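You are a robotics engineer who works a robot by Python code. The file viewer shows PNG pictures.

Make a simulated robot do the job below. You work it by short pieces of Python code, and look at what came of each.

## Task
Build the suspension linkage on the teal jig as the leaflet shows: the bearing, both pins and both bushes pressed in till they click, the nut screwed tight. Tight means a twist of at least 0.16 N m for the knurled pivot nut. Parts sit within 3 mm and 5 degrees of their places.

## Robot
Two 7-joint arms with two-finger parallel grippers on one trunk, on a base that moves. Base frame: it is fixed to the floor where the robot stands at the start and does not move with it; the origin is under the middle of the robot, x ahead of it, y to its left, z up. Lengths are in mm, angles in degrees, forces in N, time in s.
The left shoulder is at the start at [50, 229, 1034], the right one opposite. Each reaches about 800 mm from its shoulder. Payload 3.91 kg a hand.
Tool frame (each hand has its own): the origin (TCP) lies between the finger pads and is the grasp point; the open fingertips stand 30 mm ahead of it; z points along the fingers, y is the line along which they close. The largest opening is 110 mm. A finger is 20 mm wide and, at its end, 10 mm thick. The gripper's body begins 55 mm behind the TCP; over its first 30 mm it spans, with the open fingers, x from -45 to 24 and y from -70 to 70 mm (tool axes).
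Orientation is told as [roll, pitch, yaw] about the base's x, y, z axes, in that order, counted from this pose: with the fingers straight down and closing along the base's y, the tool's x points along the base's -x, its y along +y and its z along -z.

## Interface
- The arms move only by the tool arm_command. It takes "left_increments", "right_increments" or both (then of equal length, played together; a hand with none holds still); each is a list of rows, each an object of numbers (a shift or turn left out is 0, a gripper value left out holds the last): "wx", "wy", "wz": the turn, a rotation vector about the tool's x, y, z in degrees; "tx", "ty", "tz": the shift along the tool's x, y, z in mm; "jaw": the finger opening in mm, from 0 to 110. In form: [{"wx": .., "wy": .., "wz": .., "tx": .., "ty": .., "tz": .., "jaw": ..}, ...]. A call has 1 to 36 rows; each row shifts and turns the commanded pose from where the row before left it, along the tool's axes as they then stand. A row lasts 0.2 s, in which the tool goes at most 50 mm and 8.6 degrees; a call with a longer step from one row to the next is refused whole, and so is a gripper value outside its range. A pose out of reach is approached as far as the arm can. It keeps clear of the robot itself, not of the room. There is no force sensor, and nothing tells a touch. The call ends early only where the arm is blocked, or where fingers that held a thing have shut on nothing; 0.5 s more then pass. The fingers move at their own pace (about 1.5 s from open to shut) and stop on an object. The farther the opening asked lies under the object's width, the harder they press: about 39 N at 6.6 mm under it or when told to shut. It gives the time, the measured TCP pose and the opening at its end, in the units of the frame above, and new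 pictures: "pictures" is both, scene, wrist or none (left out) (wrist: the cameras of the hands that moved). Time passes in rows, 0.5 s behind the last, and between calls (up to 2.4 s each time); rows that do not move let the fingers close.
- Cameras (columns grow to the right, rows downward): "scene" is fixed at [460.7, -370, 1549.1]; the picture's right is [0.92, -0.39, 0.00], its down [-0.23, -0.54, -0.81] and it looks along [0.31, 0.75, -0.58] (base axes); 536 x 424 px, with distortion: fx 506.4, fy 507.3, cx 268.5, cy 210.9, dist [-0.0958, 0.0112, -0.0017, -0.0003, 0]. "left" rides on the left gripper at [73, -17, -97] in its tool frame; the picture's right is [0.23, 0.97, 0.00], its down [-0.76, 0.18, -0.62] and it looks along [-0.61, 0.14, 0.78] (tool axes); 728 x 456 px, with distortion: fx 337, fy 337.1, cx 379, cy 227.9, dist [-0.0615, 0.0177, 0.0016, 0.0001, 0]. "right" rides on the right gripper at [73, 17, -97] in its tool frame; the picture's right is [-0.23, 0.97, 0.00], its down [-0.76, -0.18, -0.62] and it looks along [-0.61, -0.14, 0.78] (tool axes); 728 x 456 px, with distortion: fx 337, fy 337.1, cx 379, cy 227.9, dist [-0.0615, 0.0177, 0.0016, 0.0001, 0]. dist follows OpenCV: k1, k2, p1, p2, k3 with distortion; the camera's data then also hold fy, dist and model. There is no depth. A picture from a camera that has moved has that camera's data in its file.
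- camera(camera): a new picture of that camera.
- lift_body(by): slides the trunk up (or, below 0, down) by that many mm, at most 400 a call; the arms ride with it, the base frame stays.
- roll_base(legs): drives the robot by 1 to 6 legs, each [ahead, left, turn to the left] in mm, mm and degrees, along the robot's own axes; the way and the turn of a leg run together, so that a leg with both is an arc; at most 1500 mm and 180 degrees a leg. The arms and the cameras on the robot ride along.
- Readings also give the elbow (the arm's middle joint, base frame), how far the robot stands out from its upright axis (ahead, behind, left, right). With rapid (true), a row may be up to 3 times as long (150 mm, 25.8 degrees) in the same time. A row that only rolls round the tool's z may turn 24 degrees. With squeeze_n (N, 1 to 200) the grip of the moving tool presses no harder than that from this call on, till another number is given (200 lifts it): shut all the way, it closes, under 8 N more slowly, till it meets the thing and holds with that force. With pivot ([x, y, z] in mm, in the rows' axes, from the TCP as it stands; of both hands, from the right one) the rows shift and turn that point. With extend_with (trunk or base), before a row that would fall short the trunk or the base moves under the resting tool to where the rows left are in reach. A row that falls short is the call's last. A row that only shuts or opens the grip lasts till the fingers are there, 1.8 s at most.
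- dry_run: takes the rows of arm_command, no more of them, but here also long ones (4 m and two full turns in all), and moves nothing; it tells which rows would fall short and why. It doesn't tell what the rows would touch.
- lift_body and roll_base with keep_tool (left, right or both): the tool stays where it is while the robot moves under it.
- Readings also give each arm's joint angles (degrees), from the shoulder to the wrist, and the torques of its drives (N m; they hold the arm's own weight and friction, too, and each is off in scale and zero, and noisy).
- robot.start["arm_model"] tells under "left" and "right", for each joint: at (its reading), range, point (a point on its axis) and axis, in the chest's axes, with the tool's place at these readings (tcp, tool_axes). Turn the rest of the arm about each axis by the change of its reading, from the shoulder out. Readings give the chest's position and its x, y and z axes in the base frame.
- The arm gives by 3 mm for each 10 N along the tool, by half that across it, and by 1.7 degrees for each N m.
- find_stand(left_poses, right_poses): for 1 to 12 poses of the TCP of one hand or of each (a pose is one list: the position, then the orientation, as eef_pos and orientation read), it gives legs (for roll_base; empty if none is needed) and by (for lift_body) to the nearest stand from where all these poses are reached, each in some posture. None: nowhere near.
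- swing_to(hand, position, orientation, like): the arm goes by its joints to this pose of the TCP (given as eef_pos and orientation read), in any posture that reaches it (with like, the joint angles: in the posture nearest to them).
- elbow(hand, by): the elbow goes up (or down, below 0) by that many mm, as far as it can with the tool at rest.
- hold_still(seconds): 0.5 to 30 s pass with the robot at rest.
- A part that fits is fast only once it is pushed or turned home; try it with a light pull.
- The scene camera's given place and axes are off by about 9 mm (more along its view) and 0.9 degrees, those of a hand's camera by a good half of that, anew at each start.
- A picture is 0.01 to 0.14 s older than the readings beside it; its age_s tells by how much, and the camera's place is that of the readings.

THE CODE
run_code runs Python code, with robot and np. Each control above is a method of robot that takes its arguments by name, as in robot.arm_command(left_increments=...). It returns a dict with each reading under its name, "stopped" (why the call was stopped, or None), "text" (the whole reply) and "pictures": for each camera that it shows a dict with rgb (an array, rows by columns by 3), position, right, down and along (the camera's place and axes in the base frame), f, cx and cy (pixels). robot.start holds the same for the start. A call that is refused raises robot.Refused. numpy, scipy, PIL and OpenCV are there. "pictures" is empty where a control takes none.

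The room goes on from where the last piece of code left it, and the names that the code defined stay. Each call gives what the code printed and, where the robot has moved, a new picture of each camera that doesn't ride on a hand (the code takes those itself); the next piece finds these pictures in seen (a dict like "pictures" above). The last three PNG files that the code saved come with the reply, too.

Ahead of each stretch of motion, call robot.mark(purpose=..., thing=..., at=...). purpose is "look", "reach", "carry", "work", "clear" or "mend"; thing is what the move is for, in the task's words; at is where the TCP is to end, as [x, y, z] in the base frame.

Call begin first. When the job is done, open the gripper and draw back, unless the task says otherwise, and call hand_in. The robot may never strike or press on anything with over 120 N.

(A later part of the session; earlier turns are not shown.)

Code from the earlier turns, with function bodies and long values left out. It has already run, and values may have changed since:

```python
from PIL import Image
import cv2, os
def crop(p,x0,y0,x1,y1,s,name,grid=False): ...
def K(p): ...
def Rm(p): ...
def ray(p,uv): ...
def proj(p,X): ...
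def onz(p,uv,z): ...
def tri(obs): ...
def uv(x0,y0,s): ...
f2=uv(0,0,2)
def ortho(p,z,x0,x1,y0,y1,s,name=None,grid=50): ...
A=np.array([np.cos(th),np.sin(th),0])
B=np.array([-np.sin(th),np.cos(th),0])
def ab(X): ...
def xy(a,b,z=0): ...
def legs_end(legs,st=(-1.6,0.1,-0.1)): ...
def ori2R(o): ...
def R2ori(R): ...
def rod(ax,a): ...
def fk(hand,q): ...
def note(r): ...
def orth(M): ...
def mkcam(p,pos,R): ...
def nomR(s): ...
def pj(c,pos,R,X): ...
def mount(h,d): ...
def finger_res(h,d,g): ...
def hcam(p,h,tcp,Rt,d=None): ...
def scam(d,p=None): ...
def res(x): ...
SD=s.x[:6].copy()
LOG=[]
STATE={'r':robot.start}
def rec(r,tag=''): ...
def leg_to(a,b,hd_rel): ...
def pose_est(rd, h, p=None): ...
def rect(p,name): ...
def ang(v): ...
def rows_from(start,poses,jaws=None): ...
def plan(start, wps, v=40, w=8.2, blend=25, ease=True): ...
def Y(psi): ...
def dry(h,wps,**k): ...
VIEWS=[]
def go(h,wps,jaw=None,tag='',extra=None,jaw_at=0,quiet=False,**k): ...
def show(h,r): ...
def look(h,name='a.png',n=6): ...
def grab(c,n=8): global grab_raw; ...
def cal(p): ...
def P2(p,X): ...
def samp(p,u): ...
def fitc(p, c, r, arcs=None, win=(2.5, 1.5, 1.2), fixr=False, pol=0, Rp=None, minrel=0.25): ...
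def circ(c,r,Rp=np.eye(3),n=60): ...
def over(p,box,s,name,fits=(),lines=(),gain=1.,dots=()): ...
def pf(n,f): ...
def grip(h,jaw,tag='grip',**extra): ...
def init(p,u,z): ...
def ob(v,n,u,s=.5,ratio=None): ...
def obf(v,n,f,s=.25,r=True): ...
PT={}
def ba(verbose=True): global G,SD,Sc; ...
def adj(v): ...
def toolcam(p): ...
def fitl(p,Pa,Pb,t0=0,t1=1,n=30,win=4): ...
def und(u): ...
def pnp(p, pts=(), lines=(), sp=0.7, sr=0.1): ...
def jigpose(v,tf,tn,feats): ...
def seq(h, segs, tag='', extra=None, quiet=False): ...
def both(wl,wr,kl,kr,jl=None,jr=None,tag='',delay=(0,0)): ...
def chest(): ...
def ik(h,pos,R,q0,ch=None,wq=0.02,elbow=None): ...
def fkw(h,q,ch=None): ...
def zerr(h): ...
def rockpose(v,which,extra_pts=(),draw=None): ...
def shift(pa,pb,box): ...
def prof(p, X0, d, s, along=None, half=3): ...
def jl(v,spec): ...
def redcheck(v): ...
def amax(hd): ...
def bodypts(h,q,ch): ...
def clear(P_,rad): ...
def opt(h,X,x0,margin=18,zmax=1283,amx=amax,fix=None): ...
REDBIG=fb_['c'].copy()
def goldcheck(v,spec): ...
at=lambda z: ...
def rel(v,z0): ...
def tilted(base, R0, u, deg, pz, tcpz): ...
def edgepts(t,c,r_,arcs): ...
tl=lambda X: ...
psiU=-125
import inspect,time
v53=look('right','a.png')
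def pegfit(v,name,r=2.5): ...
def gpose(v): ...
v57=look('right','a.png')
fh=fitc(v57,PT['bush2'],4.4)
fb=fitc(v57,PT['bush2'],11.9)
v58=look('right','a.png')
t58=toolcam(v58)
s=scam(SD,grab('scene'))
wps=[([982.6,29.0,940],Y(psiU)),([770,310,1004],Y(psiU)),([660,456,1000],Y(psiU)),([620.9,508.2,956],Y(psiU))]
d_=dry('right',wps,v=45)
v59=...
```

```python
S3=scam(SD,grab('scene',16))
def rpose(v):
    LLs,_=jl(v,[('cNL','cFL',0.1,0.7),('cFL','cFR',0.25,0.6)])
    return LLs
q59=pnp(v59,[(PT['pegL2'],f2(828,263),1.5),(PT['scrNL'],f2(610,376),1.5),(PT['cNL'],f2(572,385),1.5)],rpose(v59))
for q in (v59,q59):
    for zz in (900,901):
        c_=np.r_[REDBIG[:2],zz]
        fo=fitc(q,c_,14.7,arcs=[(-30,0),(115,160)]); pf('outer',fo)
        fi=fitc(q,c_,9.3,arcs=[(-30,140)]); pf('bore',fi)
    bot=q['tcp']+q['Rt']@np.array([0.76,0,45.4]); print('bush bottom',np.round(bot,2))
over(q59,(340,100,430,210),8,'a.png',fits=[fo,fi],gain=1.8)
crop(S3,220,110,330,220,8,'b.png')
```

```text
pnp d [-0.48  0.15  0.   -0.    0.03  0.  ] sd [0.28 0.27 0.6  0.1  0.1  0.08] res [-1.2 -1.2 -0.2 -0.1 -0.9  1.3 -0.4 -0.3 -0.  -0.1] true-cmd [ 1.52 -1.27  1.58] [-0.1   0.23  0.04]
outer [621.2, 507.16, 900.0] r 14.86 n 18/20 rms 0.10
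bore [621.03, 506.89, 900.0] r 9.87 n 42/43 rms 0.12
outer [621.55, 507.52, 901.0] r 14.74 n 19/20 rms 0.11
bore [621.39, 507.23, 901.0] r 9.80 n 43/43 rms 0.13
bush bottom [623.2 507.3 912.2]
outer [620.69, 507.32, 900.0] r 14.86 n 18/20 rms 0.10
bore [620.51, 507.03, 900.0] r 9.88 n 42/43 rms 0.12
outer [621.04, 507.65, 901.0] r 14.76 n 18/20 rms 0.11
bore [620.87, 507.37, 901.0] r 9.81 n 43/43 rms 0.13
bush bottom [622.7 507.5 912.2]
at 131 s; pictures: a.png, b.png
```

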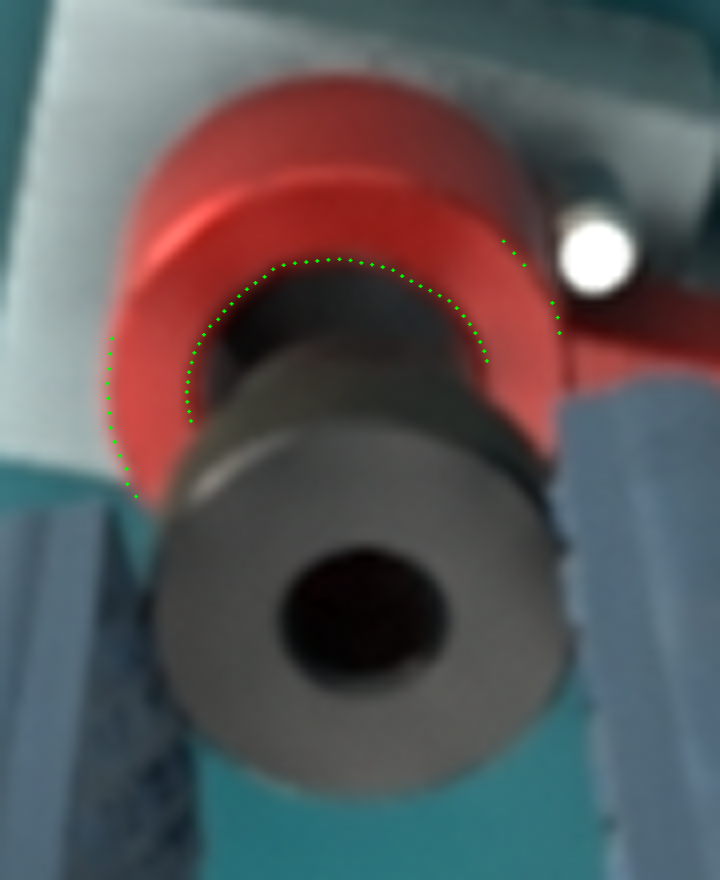

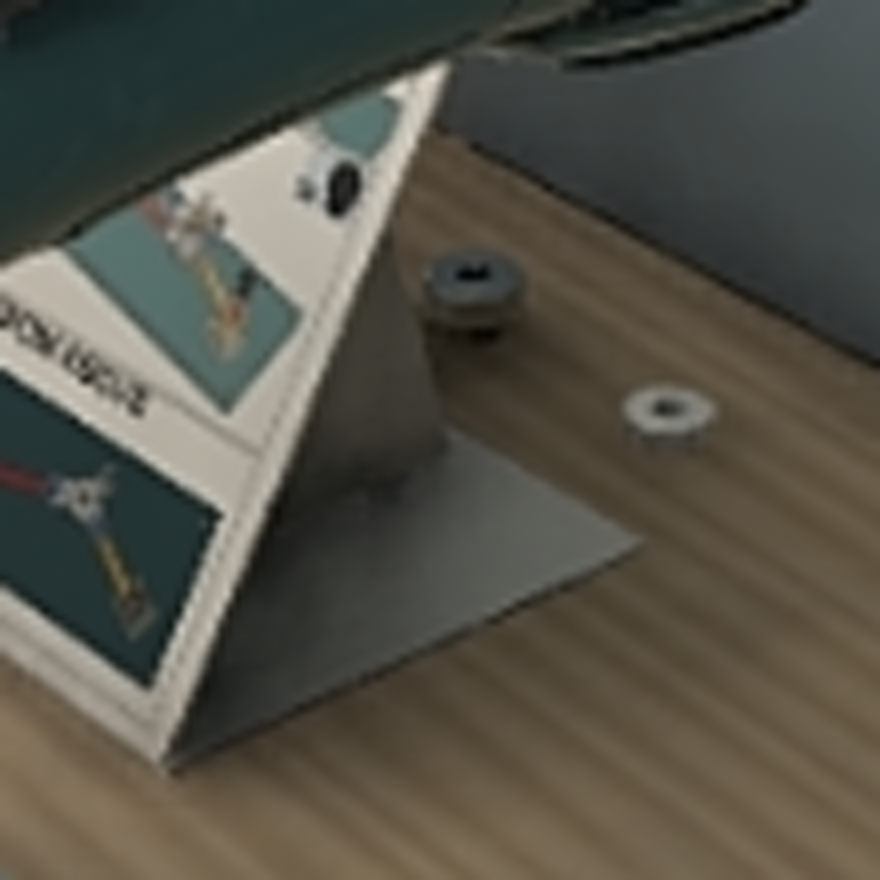

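```python
REDBIG=np.array([620.8,507.4,900.5])
r=go('right',[([620.0,507.3,948],Y(psiU)),([620.2,507.1,931.0],Y(psiU))],v=6,blend=3)
v60=look('right','a.png'); print(zerr('right'))
t60=toolcam(v60); pf('hole in tool',fitc(t60,np.array([0.7,0,26.4]),4.4))
crop(v60,330,110,440,220,7,'b.png')
q60=pnp(v60,[],rpose(v60))
```

```text
t=132.3 cmd [620.2 507.1 931. ] [   0.    0. -125.] meas-cmd [ 0.6 -0.3  3.4] [-0.1, -0.3, -124.9] gap 22.7 
   q [85.8, 7.3, -113.7, 100.1, -98.8, 67.1, 70.9] tq [9.75, -0.65, 4.56, -0.68, -0.37, -0.14, 0.1] elbow [768.7, 273.2, 1243.3] chest [330.8, 305.8, 1274.8] ["right joints allow a turn about the tool's z of: [100.0, -240.0]"]
view 61 [(array([ 0.6, -0.3,  3.4]), array([-0.19,  0.25,  0.1 ])), (array([ 0.44, -0.73,  3.29]), array([-0.14,  0.04,  0.14])), (array([0.02, 0.27, 4.26]), array([0.04, 0.1 , 0.1 ]))]
3.3438423857596717
hole in tool [0.76, -0.04, 26.4] r 4.60 n 74/90 rms 0.04
pnp d [ 0.03 -0.26 -0.01 -0.01 -0.   -0.01] sd [0.26 0.26 0.7  0.1  0.1  0.08] res [ 0.  -0.2  0.  -0.1] true-cmd [ 0.38 -0.52  3.63] [-0.1   0.13  0.1 ]
at 132 s; pictures: scene, a.png, b.png
```

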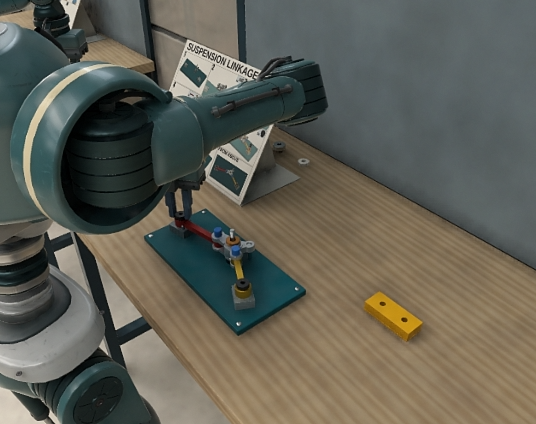

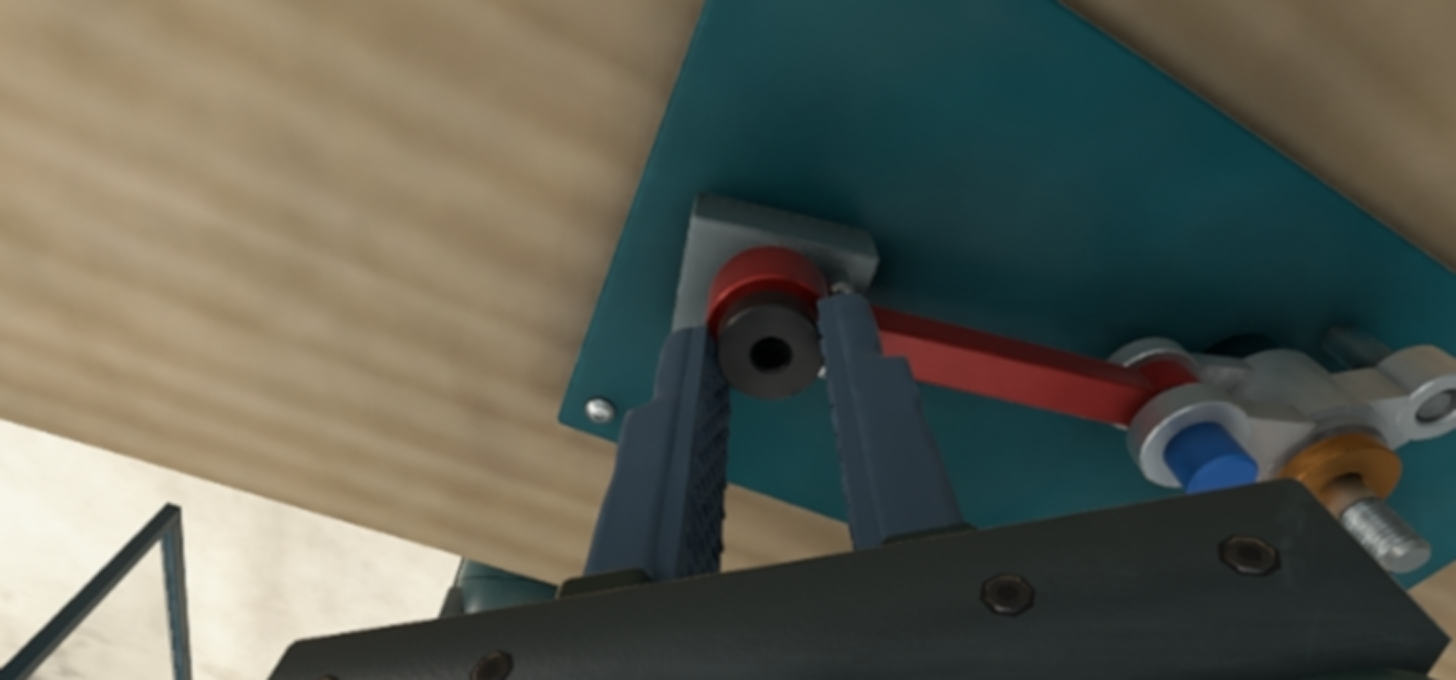

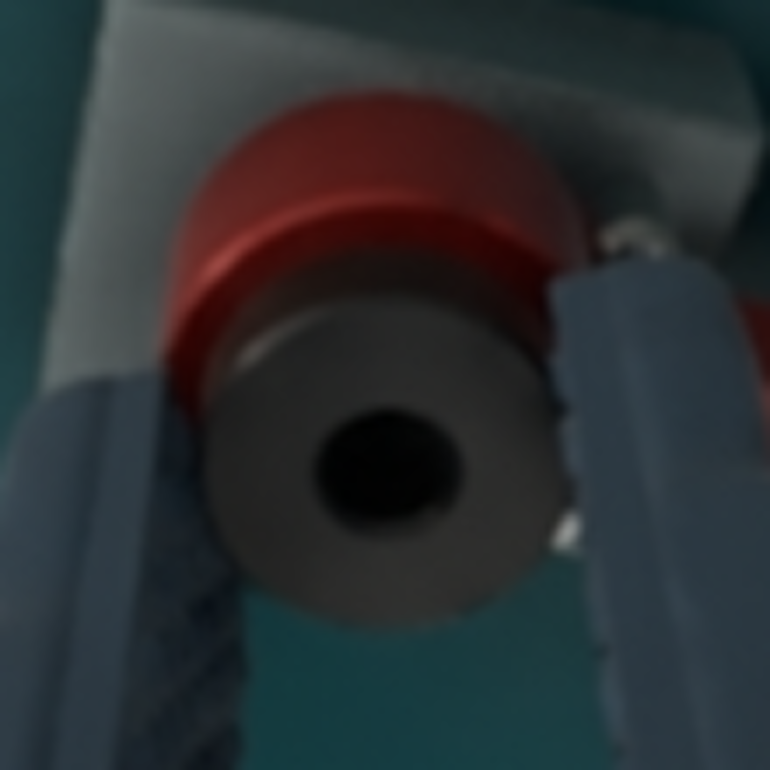

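```python
robot.mark(purpose='work',thing='bush',at=[620.5,506.8,934])
r=seq('right',[('m',[([620.3,507.0,922.0],Y(psiU))],dict(v=3.5))])
v61=look('right',None); print(zerr('right'))
pf('hole in tool',fitc(toolcam(v61),np.array([0.7,0,26.4]),4.4)); q61=pnp(v61,[],rpose(v61))
crop(v61,330,110,440,220,7,'c.png')
r=seq('right',[('m',[([620.3,507.0,936.0],Y(psiU))],dict(v=5))])
v62=look('right','a.png'); print(zerr('right'))
pf('hole in tool',fitc(toolcam(v62),np.array([0.7,0,26.4]),4.4)); q62=pnp(v62,[],rpose(v62))
crop(v62,330,110,440,220,7,'b.png')
for nm,box in [('screw',(290,195,310,215)),('block corner',(340,92,365,118)),('eye rim',(362,130,405,146)),('bush',(372,165,400,190)),('pin',(570,195,625,235))]:
    print(nm,shift(v60,v61,box),shift(v61,v62,box))
```

```text
t=133.3 cmd [620.3 507.  922. ] [   0.    0. -125.] meas-cmd [ 0.5 -0.2 12.3] [-0.1, -0.2, -124.9] gap 22.7 
   q [85.6, 7.2, -113.6, 99.6, -98.7, 67.1, 70.6] tq [5.23, -0.59, 0.48, -2.39, -1.0, -0.93, 0.04] elbow [767.3, 274.8, 1243.8] chest [329.1, 304.6, 1275.7] ["right joints allow a turn about the tool's z of: [100.0, -240.0]"]
view 62 [(array([ 0.5, -0.2, 12.3]), array([-0.11,  0.2 ,  0.1 ])), (array([-0.09,  0.12, 13.06]), array([-0.05,  0.06,  0.03])), (array([-0.06,  0.37, 13.29]), array([0.09, 0.08, 0.09]))]
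12.681144306658098
hole in tool [0.75, -0.06, 26.4] r 4.59 n 74/90 rms 0.04
pnp d [ 0.12 -0.48 -0.02 -0.01 -0.   -0.  ] sd [0.26 0.26 0.7  0.1  0.1  0.08] res [-0.1 -0.2 -0.   0. ] true-cmd [ 0.24 -0.39 12.87] [-0.03  0.11  0.07]
t=134.3 cmd [620.3 507.  936. ] [   0.    0. -125.] meas-cmd [0.5 0.7 1.6] [-0.3, -0.3, -125.0] gap 22.7 
   q [86.0, 7.6, -113.3, 100.3, -98.5, 67.3, 70.8] tq [12.28, -0.66, 6.3, 0.1, -0.2, 0.15, 0.07] elbow [767.6, 270.8, 1246.7] chest [330.1, 306.1, 1275.9] ["right joints allow a turn about the tool's z of: [100.0, -240.0]"]
view 63 [(array([0.5, 0.7, 1.6]), array([-0.07,  0.42, -0.  ])), (array([ 0.32, -0.08,  2.42]), array([-0.03,  0.22, -0.02])), (array([0.45, 0.03, 1.48]), array([-0.01,  0.17,  0.05]))]
2.0121992967715414
hole in tool [0.75, -0.08, 26.4] r 4.59 n 73/90 rms 0.03
pnp d [ 0.41 -0.16  0.02 -0.01 -0.01  0.02] sd [0.27 0.26 0.7  0.1  0.1  0.08] res [-0.1 -0.1  0.1  0.1] true-cmd [0.83 0.06 1.86] [-0.05  0.26  0.02]
screw [0.16, 0.4, 0.99] [1.17, -1.93, 0.99]
block corner [0.05, 0.2, 1.0] [0.78, -0.7, 1.0]
eye rim [-0.09, 0.14, 1.0] [0.17, -0.12, 0.99]
bush [0.08, 0.04, 1.0] [-0.05, 0.02, 1.0]
pin [0.25, 0.25, 1.0] [-2.55, -2.75, 0.98]
at 134 s; pictures: scene, c.png, a.png, b.png
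```

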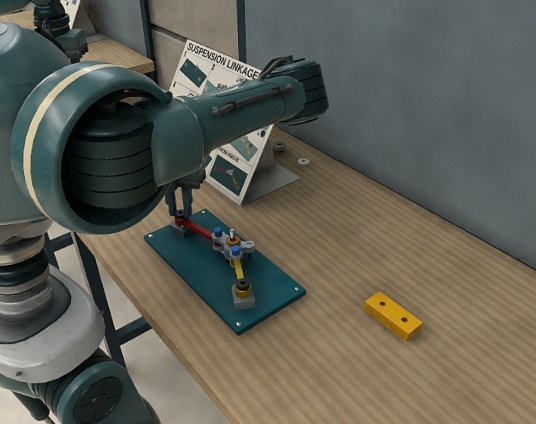

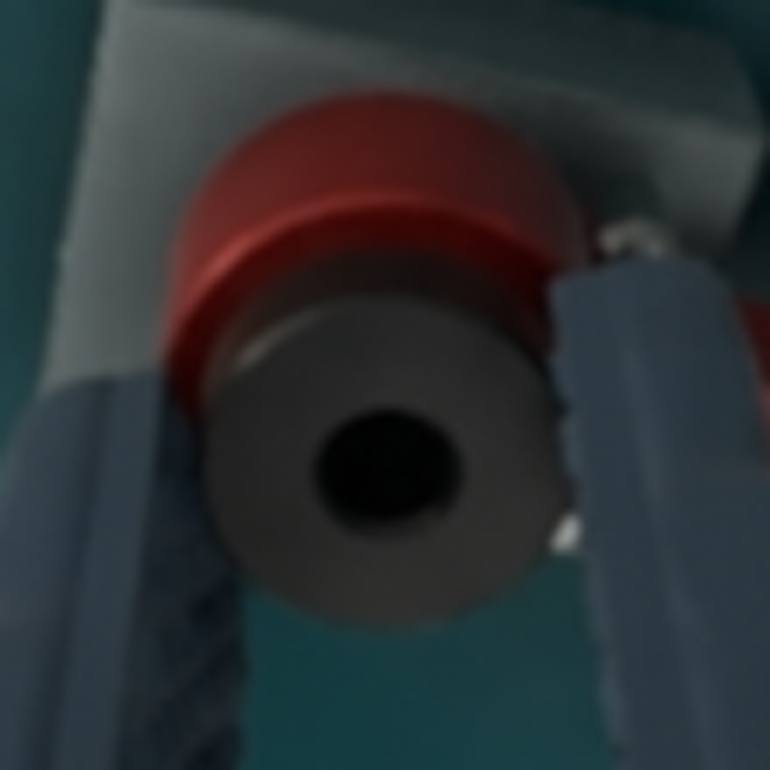

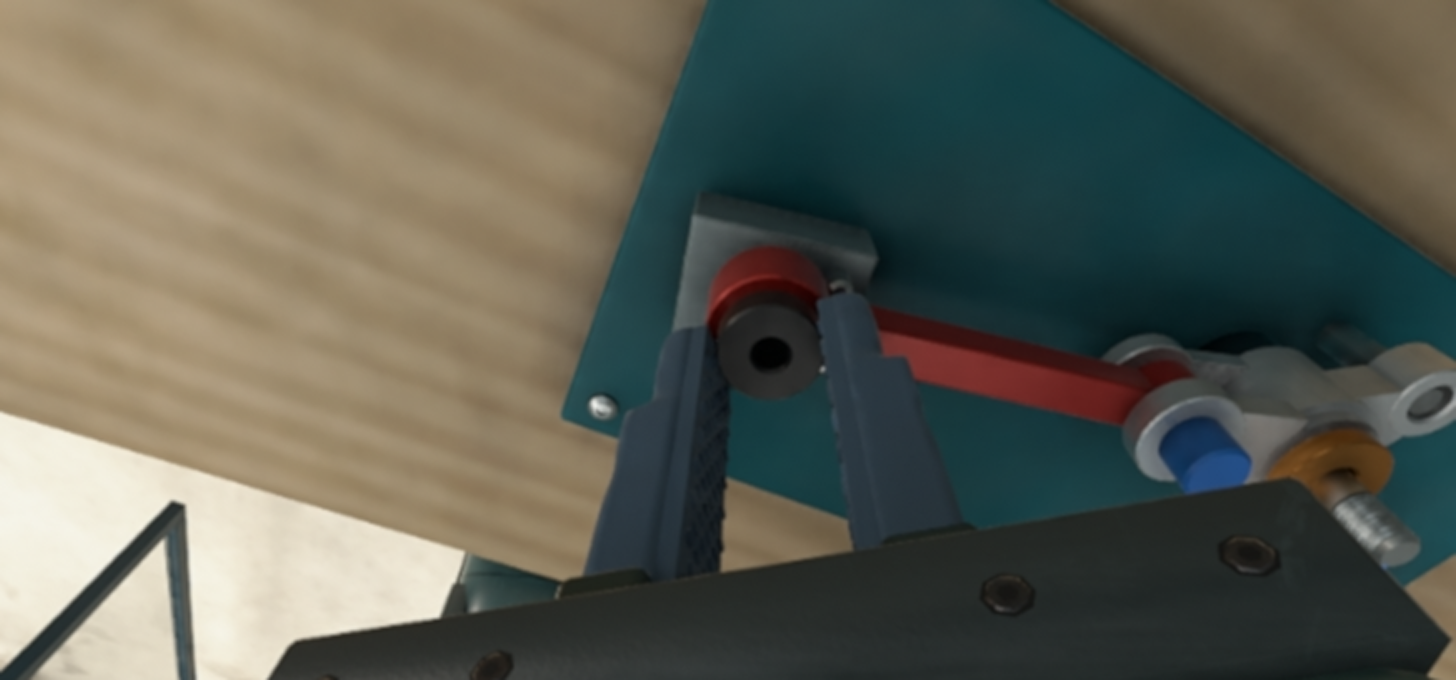

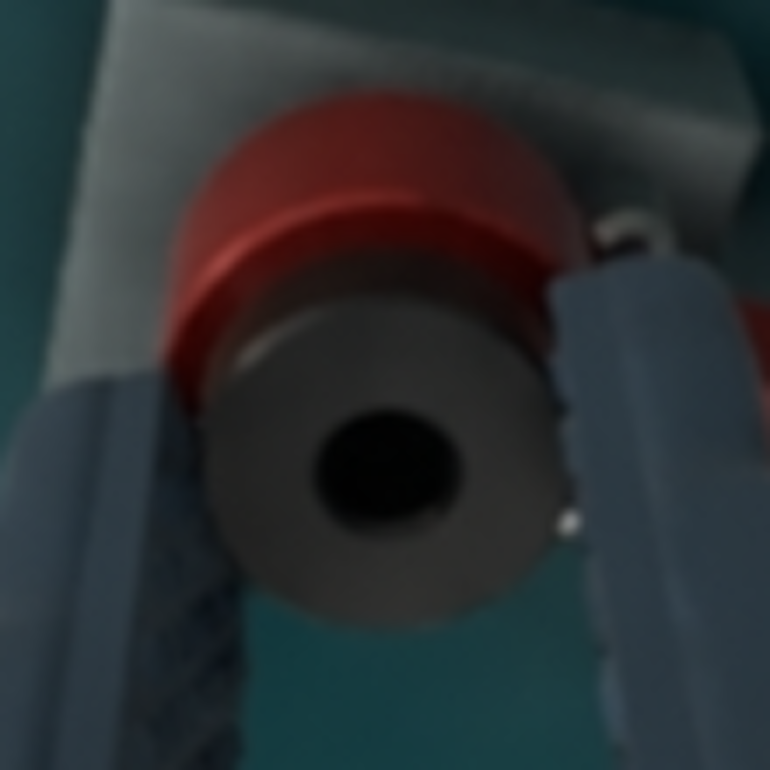

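```python
for h in ('left','right'):
    m=robot.start['arm_model'][h]
    print(h, m.keys() if hasattr(m,'keys') else type(m))
    print(m)
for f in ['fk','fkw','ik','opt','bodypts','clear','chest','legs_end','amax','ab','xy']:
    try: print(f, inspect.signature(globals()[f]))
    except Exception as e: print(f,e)
print(STATE['r']['text'])
print(chest())
```

```text
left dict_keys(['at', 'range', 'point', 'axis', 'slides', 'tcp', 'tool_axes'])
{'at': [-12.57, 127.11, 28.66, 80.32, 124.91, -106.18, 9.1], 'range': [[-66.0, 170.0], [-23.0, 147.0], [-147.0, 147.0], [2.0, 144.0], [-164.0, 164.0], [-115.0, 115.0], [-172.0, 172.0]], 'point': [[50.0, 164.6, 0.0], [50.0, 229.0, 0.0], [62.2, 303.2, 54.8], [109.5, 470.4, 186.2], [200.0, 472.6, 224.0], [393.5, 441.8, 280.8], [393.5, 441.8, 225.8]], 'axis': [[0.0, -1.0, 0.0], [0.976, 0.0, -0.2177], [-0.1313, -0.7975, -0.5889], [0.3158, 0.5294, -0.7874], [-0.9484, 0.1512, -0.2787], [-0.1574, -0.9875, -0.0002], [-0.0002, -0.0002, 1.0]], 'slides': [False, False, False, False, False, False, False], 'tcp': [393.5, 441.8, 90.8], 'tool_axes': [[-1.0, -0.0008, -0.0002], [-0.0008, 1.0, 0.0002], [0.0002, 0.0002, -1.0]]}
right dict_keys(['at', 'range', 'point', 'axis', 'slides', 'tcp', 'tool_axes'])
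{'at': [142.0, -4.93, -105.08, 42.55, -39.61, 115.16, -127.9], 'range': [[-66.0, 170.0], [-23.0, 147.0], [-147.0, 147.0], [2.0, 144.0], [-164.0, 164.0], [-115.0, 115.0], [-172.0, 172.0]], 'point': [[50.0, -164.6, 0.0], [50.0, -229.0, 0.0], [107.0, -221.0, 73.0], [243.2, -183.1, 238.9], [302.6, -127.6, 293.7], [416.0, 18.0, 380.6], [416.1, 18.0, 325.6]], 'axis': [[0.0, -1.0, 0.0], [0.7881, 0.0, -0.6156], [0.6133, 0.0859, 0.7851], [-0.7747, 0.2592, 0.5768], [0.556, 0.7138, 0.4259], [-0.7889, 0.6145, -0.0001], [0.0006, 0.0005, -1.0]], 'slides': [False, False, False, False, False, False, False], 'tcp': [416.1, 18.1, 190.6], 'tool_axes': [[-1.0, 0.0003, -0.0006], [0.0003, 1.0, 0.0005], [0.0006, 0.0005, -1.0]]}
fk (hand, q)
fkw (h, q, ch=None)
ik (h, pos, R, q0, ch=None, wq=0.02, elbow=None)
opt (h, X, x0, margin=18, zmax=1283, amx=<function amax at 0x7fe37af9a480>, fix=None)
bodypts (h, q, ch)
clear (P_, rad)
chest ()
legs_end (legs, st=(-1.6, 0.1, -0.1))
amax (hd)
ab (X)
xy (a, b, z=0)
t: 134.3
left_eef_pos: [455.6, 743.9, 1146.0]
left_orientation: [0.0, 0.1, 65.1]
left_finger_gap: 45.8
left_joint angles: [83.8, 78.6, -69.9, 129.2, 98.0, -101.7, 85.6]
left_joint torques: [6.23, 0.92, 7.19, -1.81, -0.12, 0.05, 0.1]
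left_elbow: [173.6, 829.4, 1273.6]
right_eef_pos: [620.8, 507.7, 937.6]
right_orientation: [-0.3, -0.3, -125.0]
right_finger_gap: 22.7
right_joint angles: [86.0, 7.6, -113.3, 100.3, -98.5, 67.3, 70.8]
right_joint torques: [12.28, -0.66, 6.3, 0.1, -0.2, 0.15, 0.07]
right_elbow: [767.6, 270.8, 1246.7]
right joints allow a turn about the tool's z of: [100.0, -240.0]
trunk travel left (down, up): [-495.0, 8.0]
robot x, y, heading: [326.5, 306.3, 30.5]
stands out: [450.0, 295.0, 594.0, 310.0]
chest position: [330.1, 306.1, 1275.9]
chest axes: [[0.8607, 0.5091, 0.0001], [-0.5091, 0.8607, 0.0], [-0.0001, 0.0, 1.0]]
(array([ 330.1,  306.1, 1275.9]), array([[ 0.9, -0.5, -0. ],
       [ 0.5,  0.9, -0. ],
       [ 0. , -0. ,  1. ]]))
at 134 s; pictures: none, as the robot has not moved
```

```python
t=toolcam(v62)
for u in [(1293,478),(298,642),(1456,640),(265,680)]:
    print(u,[np.round(onz(t,f2(*u),z),1) for z in (-55,-60,-70)])
def stand(poses,h='left'):
    r=robot.find_stand(**{h+'_poses':poses})
    if not r.get('legs') and r.get('legs')!=[]: return r['text']
    st=tuple(STATE['r']['robot x, y, heading'])
    e=legs_end(r['legs'],st); 
    return np.round(ab([e[0],e[1],0])[:2],0), round(e[2]-16.5,1), r.get('by'), r['legs']
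for a_ in (1146,1170,1190,1210,1230,1250):
    for z_ in (882,1093):
        t0=time.time()
        try: print(a_,z_,stand([list(xy(a_,400,z_))+[0,0,106.5]]),round(time.time()-t0,1))
        except Exception as e: print(a_,z_,e)
```

```text
(1293, 478) [array([ 22.2,  55.2, -55. ]), array([ 27.6,  50.9, -60. ]), array([ 38.3,  42.4, -70. ])]
(298, 642) [array([ 22.1, -54.8, -55. ]), array([ 27.5, -47.6, -60. ]), array([ 38.2, -33.2, -70. ])]
(1456, 640) [array([-11.3,  82.7, -55. ]), array([ -2.4,  75.6, -60. ]), array([ 15.3,  61.3, -70. ])]
(265, 680) [array([ 16.1, -64.5, -55. ]), array([ 22.1, -56.3, -60. ]), array([ 34.1, -39.8, -70. ])]
1146 882 (array([364., 346.]), -76.0, -200.0, [[0.0, 150.0, 0.0], [0.0, 0.0, -90.0]]) 0.4
1146 1093 (array([364., 346.]), -76.0, -100.0, [[0.0, 150.0, 0.0], [0.0, 0.0, -90.0]]) 0.3
1170 882 (array([364., 346.]), -76.0, -200.0, [[0.0, 150.0, 0.0], [0.0, 0.0, -90.0]]) 0.3
1170 1093 (array([364., 346.]), -76.0, -100.0, [[0.0, 150.0, 0.0], [0.0, 0.0, -90.0]]) 0.4
1190 882 legs: None
by: None 0.3
1190 1093 legs: None
by: None 0.3
1210 882 legs: None
by: None 0.3
1210 1093 legs: None
by: None 0.3
1230 882 legs: None
by: None 0.3
1230 1093 legs: None
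by: None 0.2
1250 882 legs: None
by: None 0.3
1250 1093 legs: None
by: None 0.2
at 134 s; pictures: scene
```

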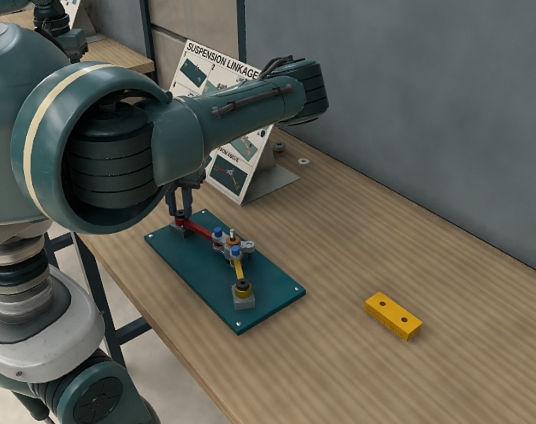

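```python
print(robot.start['stands out'])
so=np.array([ (l[1] if isinstance(l,tuple) else l)['stands out'] for l in LOG if 'stands out' in (l[1] if isinstance(l,tuple) else l)])
print(so.min(0))
crop(v53,0,0,728,456,2,'a.png')
vl=look('left',None); crop(vl,0,0,728,456,2,'b.png')
crop(S3,0,0,536,424,2,'c.png')
print(len(VIEWS))
```

```text
[464.0, 295.0, 539.0, 295.0]
[379. 295. 295. 295.]
view 64 [(array([ 0.6, -1.1,  1. ]), array([-0.09,  0.04,  0.1 ])), (array([-1.08, -1.81,  2.19]), array([0.04, 0.07, 0.  ])), (array([-1.19, -0.5 ,  1.64]), array([0.03, 0.01, 0.03]))]
65
at 134 s; pictures: a.png, b.png, c.png
```

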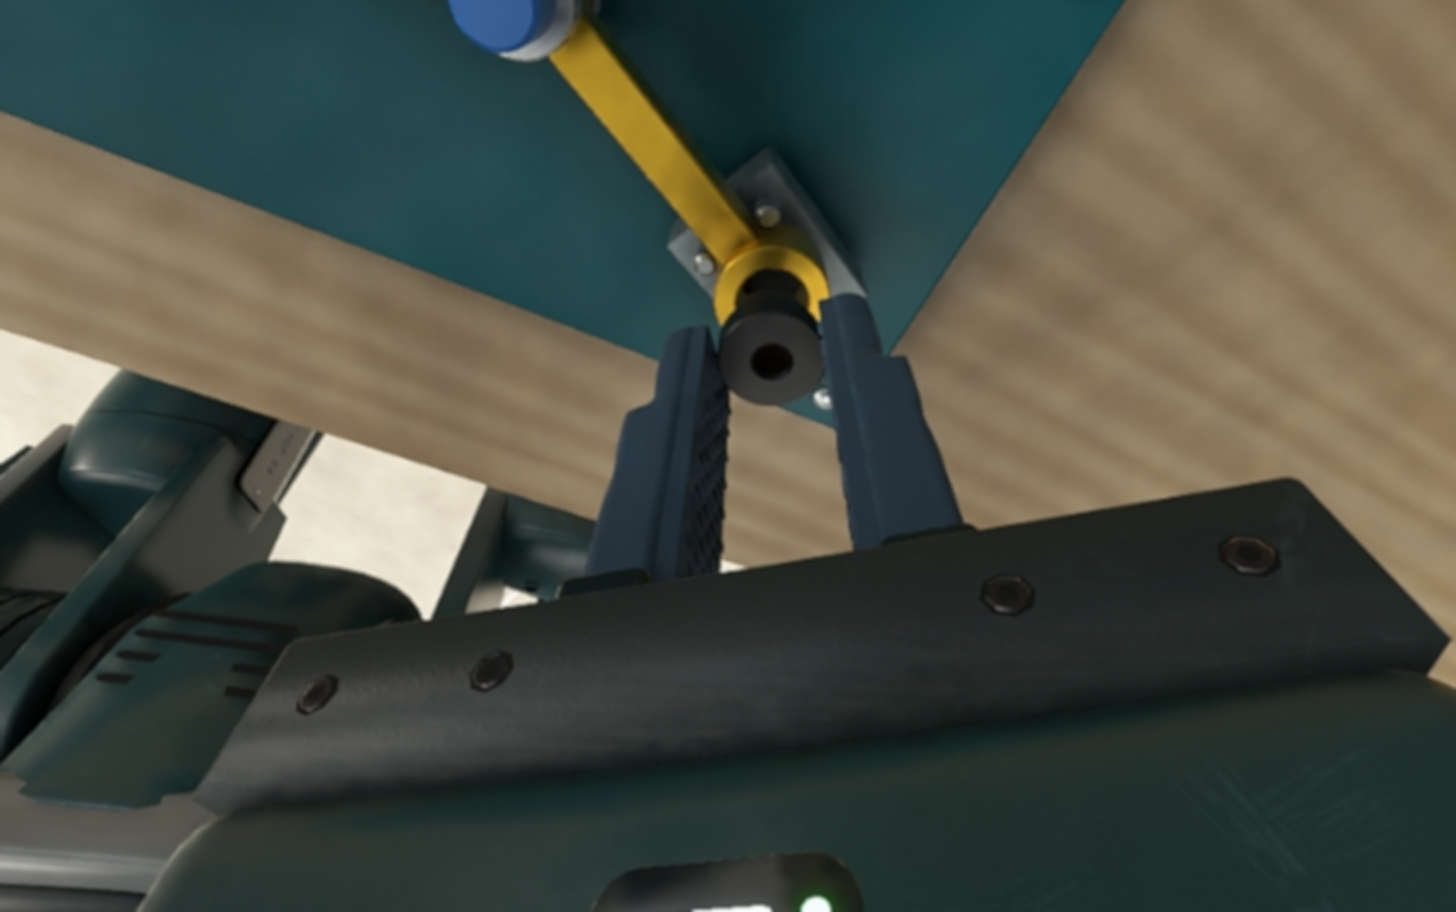

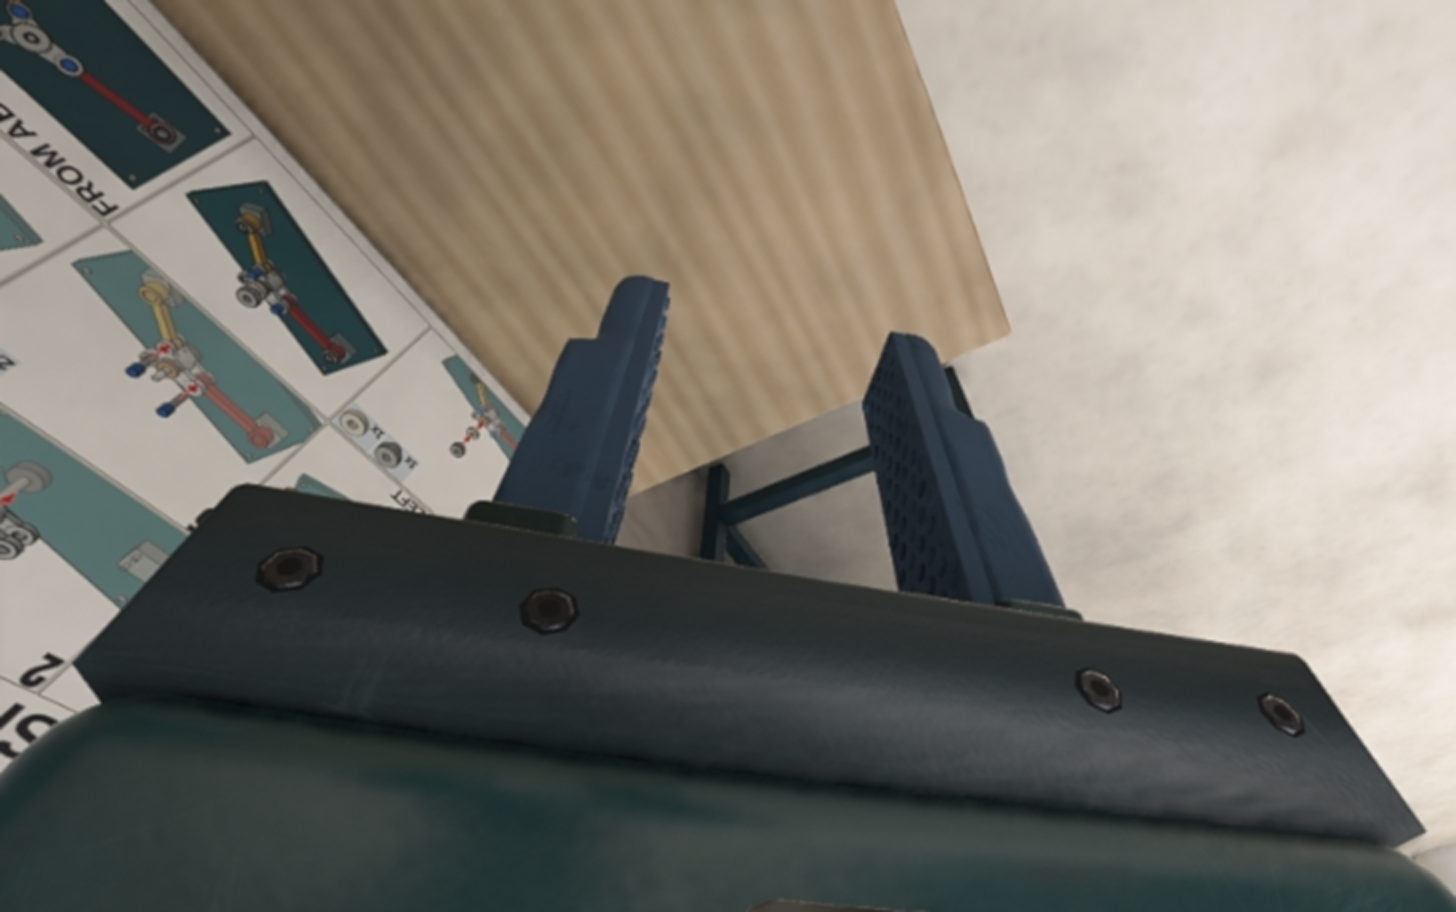

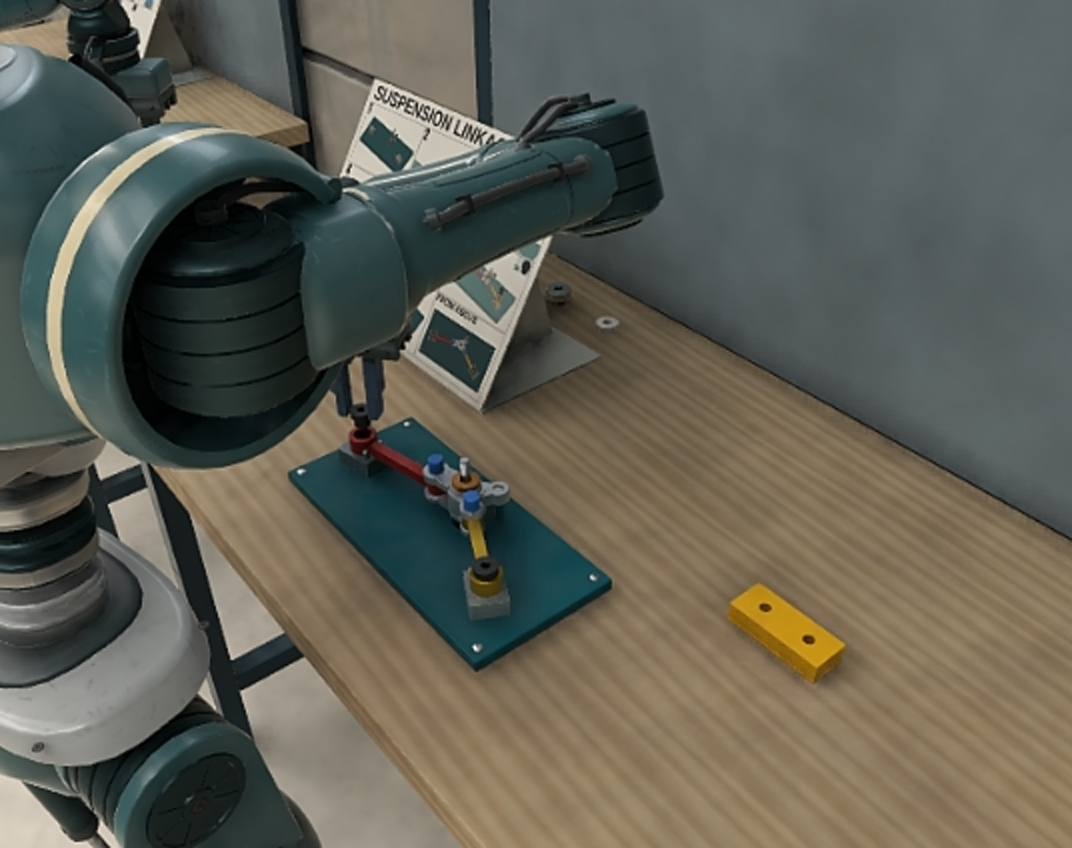

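```python
bx_,by_,hd_=STATE['r']['robot x, y, heading']
Fw=np.array([np.cos(np.radians(hd_)),np.sin(np.radians(hd_)),0]); Lw=np.array([-Fw[1],Fw[0],0]); O_=np.array([bx_,by_,0])
def rb2w(p): return O_+p[0]*Fw+p[1]*Lw+np.array([0,0,p[2]])
def w2rb(X): d=np.array(X)-O_; return np.array([d@Fw,d@Lw,d[2]])
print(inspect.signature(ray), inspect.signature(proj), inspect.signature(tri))
def rayd(v,uv):
    r_=ray(v,uv); r_=np.array(r_); return r_ if r_.shape==(3,) else r_[-1]
def ony(v,uv,y):
    o=w2rb(v['position']); d=rayd(v,uv); d=np.array([d@Fw,d@Lw,d[2]]); return o+d*(y-o[1])/d[1]
for nm,u in [('hip cover',(198,805)),('hip screw R',(38,747)),('hip front screw',(203,625)),('cover rim top',(215,722)),('knee',(310,835))]:
    print(nm,[np.round(ony(S3,f2(*u),y)).tolist() for y in (0,-80,-100,-120,-140)])
for z in (800,850,900,950,1000): print(z,np.round(np.array(proj(S3,rb2w([0,0,z])))*2))
print('table corner',np.round(ab(onz(vl,f2(1010,332),850))), np.round(ab(onz(vl,f2(896,0),850))), np.round(ab(onz(vl,f2(640,495),850))))
for u in [(155,470),(185,505),(215,680),(252,738)]:
    o=ab(S3['position']); d=rayd(S3,f2(*u)); d=np.array([d[:2]@A[:2],d[:2]@B[:2],d[2]])
    print(u,[np.round(o+d*(bb-o[1])/d[1]).tolist() for bb in (700,740,780)])
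for u in [(60,460),(125,372),(250,480),(320,432),(490,487),(595,520),(0,480),(65,428)]:
    print(u,[np.round(w2rb(onz(v53,f2(*u),z))).tolist() for z in (100,200,300)])
```

```text
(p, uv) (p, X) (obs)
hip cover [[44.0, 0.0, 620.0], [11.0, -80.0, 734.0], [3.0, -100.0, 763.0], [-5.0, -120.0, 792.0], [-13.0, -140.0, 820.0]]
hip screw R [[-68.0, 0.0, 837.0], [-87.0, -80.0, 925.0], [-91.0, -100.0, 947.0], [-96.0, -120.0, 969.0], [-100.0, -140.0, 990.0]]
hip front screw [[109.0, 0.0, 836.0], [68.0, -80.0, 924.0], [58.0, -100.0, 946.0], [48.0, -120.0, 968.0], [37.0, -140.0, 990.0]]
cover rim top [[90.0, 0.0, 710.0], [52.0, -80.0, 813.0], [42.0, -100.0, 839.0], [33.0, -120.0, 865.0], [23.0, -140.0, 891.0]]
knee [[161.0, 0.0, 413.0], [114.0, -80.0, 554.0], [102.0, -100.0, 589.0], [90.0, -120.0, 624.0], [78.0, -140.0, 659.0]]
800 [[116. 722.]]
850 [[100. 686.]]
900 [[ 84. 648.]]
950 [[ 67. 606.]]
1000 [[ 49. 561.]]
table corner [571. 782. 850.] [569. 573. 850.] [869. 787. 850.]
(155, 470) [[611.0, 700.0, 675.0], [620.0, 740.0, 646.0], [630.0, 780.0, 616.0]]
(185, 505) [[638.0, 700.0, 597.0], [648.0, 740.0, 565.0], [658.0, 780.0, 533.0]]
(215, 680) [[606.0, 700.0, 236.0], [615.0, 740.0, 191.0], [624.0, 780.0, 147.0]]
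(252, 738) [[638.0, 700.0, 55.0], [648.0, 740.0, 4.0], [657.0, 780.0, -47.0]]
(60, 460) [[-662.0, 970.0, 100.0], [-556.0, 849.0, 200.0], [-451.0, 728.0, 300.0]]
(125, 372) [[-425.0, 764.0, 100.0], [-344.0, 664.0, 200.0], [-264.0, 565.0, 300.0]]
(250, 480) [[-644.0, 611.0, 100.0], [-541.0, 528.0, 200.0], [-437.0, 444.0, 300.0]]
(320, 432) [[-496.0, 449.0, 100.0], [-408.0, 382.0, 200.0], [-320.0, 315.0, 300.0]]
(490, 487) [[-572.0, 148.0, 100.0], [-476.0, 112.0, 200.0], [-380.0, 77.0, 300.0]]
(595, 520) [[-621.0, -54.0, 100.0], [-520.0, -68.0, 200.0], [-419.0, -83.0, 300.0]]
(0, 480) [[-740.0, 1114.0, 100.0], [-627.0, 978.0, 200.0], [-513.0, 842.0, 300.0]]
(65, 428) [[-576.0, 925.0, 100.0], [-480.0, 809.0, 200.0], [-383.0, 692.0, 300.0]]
at 134 s; pictures: none, as the robot has not moved
```

```python
def gcrop(v,box,s,name,g=0.6):
    a=np.array(v['avg'] if 'avg' in v else v['rgb'],float)[box[1]:box[3],box[0]:box[2]]
    a=255*(np.clip(a,0,255)/255)**g
    Image.fromarray(cv2.resize(a.astype(np.uint8),None,fx=s,fy=s,interpolation=cv2.INTER_CUBIC)).save(name)
gcrop(v53,(0,160,400,456),3.5,'a.png'); gcrop(v59,(0,160,400,456),3.5,'b.png'); gcrop(S3,(0,220,220,424),5,'c.png')
for i,v in enumerate(VIEWS):
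    rd=v['rd']; ch=np.array(rd['chest position']); X=np.r_[ch[:2],850]
    if (X-v['position'])@v['along']>0:
        uv=np.array(proj(v,X)).ravel()
        if -50<uv[0]<780 and -50<uv[1]<400: print(i,v['hand'],np.round(uv),np.round(v['position']),np.round(ch))
```

```text
30 right [ 44. 282.] [ 730.  356. 1062.] [ 330.  308. 1279.]
31 right [ -4. 297.] [ 703.  363. 1021.] [ 330.  308. 1279.]
32 right [ 23. 314.] [ 709.  386. 1021.] [ 330.  308. 1279.]
33 right [ 22. 317.] [ 710.  388. 1019.] [ 330.  308. 1279.]
34 right [ 74. 265.] [ 710.  387. 1084.] [ 330.  306. 1281.]
37 right [  7. 221.] [ 667.  485. 1083.] [ 331.  306. 1282.]
38 right [-29. 243.] [ 668.  485. 1052.] [ 330.  307. 1280.]
39 right [-38. 249.] [ 665.  489. 1047.] [ 330.  307. 1280.]
40 right [-47. 256.] [ 665.  490. 1040.] [ 330.  306. 1281.]
41 right [-33. 248.] [ 668.  485. 1046.] [ 331.  307. 1281.]
42 right [-38. 178.] [ 710.  382. 1094.] [ 331.  307. 1280.]
44 right [ 71. 272.] [ 708.  420. 1083.] [ 331.  306. 1280.]
45 right [ 34. 308.] [ 707.  414. 1044.] [ 330.  307. 1282.]
46 right [ 43. 300.] [ 709.  419. 1046.] [ 331.  306. 1282.]
47 right [ 41. 299.] [ 708.  422. 1047.] [ 331.  306. 1282.]
48 right [ 36. 301.] [ 706.  424. 1046.] [ 331.  307. 1282.]
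49 right [ 74. 266.] [ 710.  419. 1088.] [ 332.  307. 1279.]
50 right [ 41. 391.] [ 889.  264. 1030.] [ 332.  307. 1280.]
51 right [ 41. 391.] [ 889.  264. 1030.] [ 332.  307. 1280.]
52 right [ 41. 391.] [ 889.  264. 1030.] [ 332.  307. 1280.]
54 right [143. 326.] [ 724.  317. 1059.] [ 332.  307. 1279.]
55 right [131. 346.] [ 723.  316. 1036.] [ 330.  306. 1279.]
56 right [129. 348.] [ 722.  317. 1036.] [ 329.  306. 1279.]
57 right [133. 342.] [ 724.  316. 1038.] [ 331.  306. 1279.]
60 right [348. 385.] [ 677.  559. 1060.] [ 331.  306. 1275.]
63 right [347. 399.] [ 675.  559. 1041.] [ 330.  306. 1276.]
at 134 s; pictures: a.png, b.png, c.png
```

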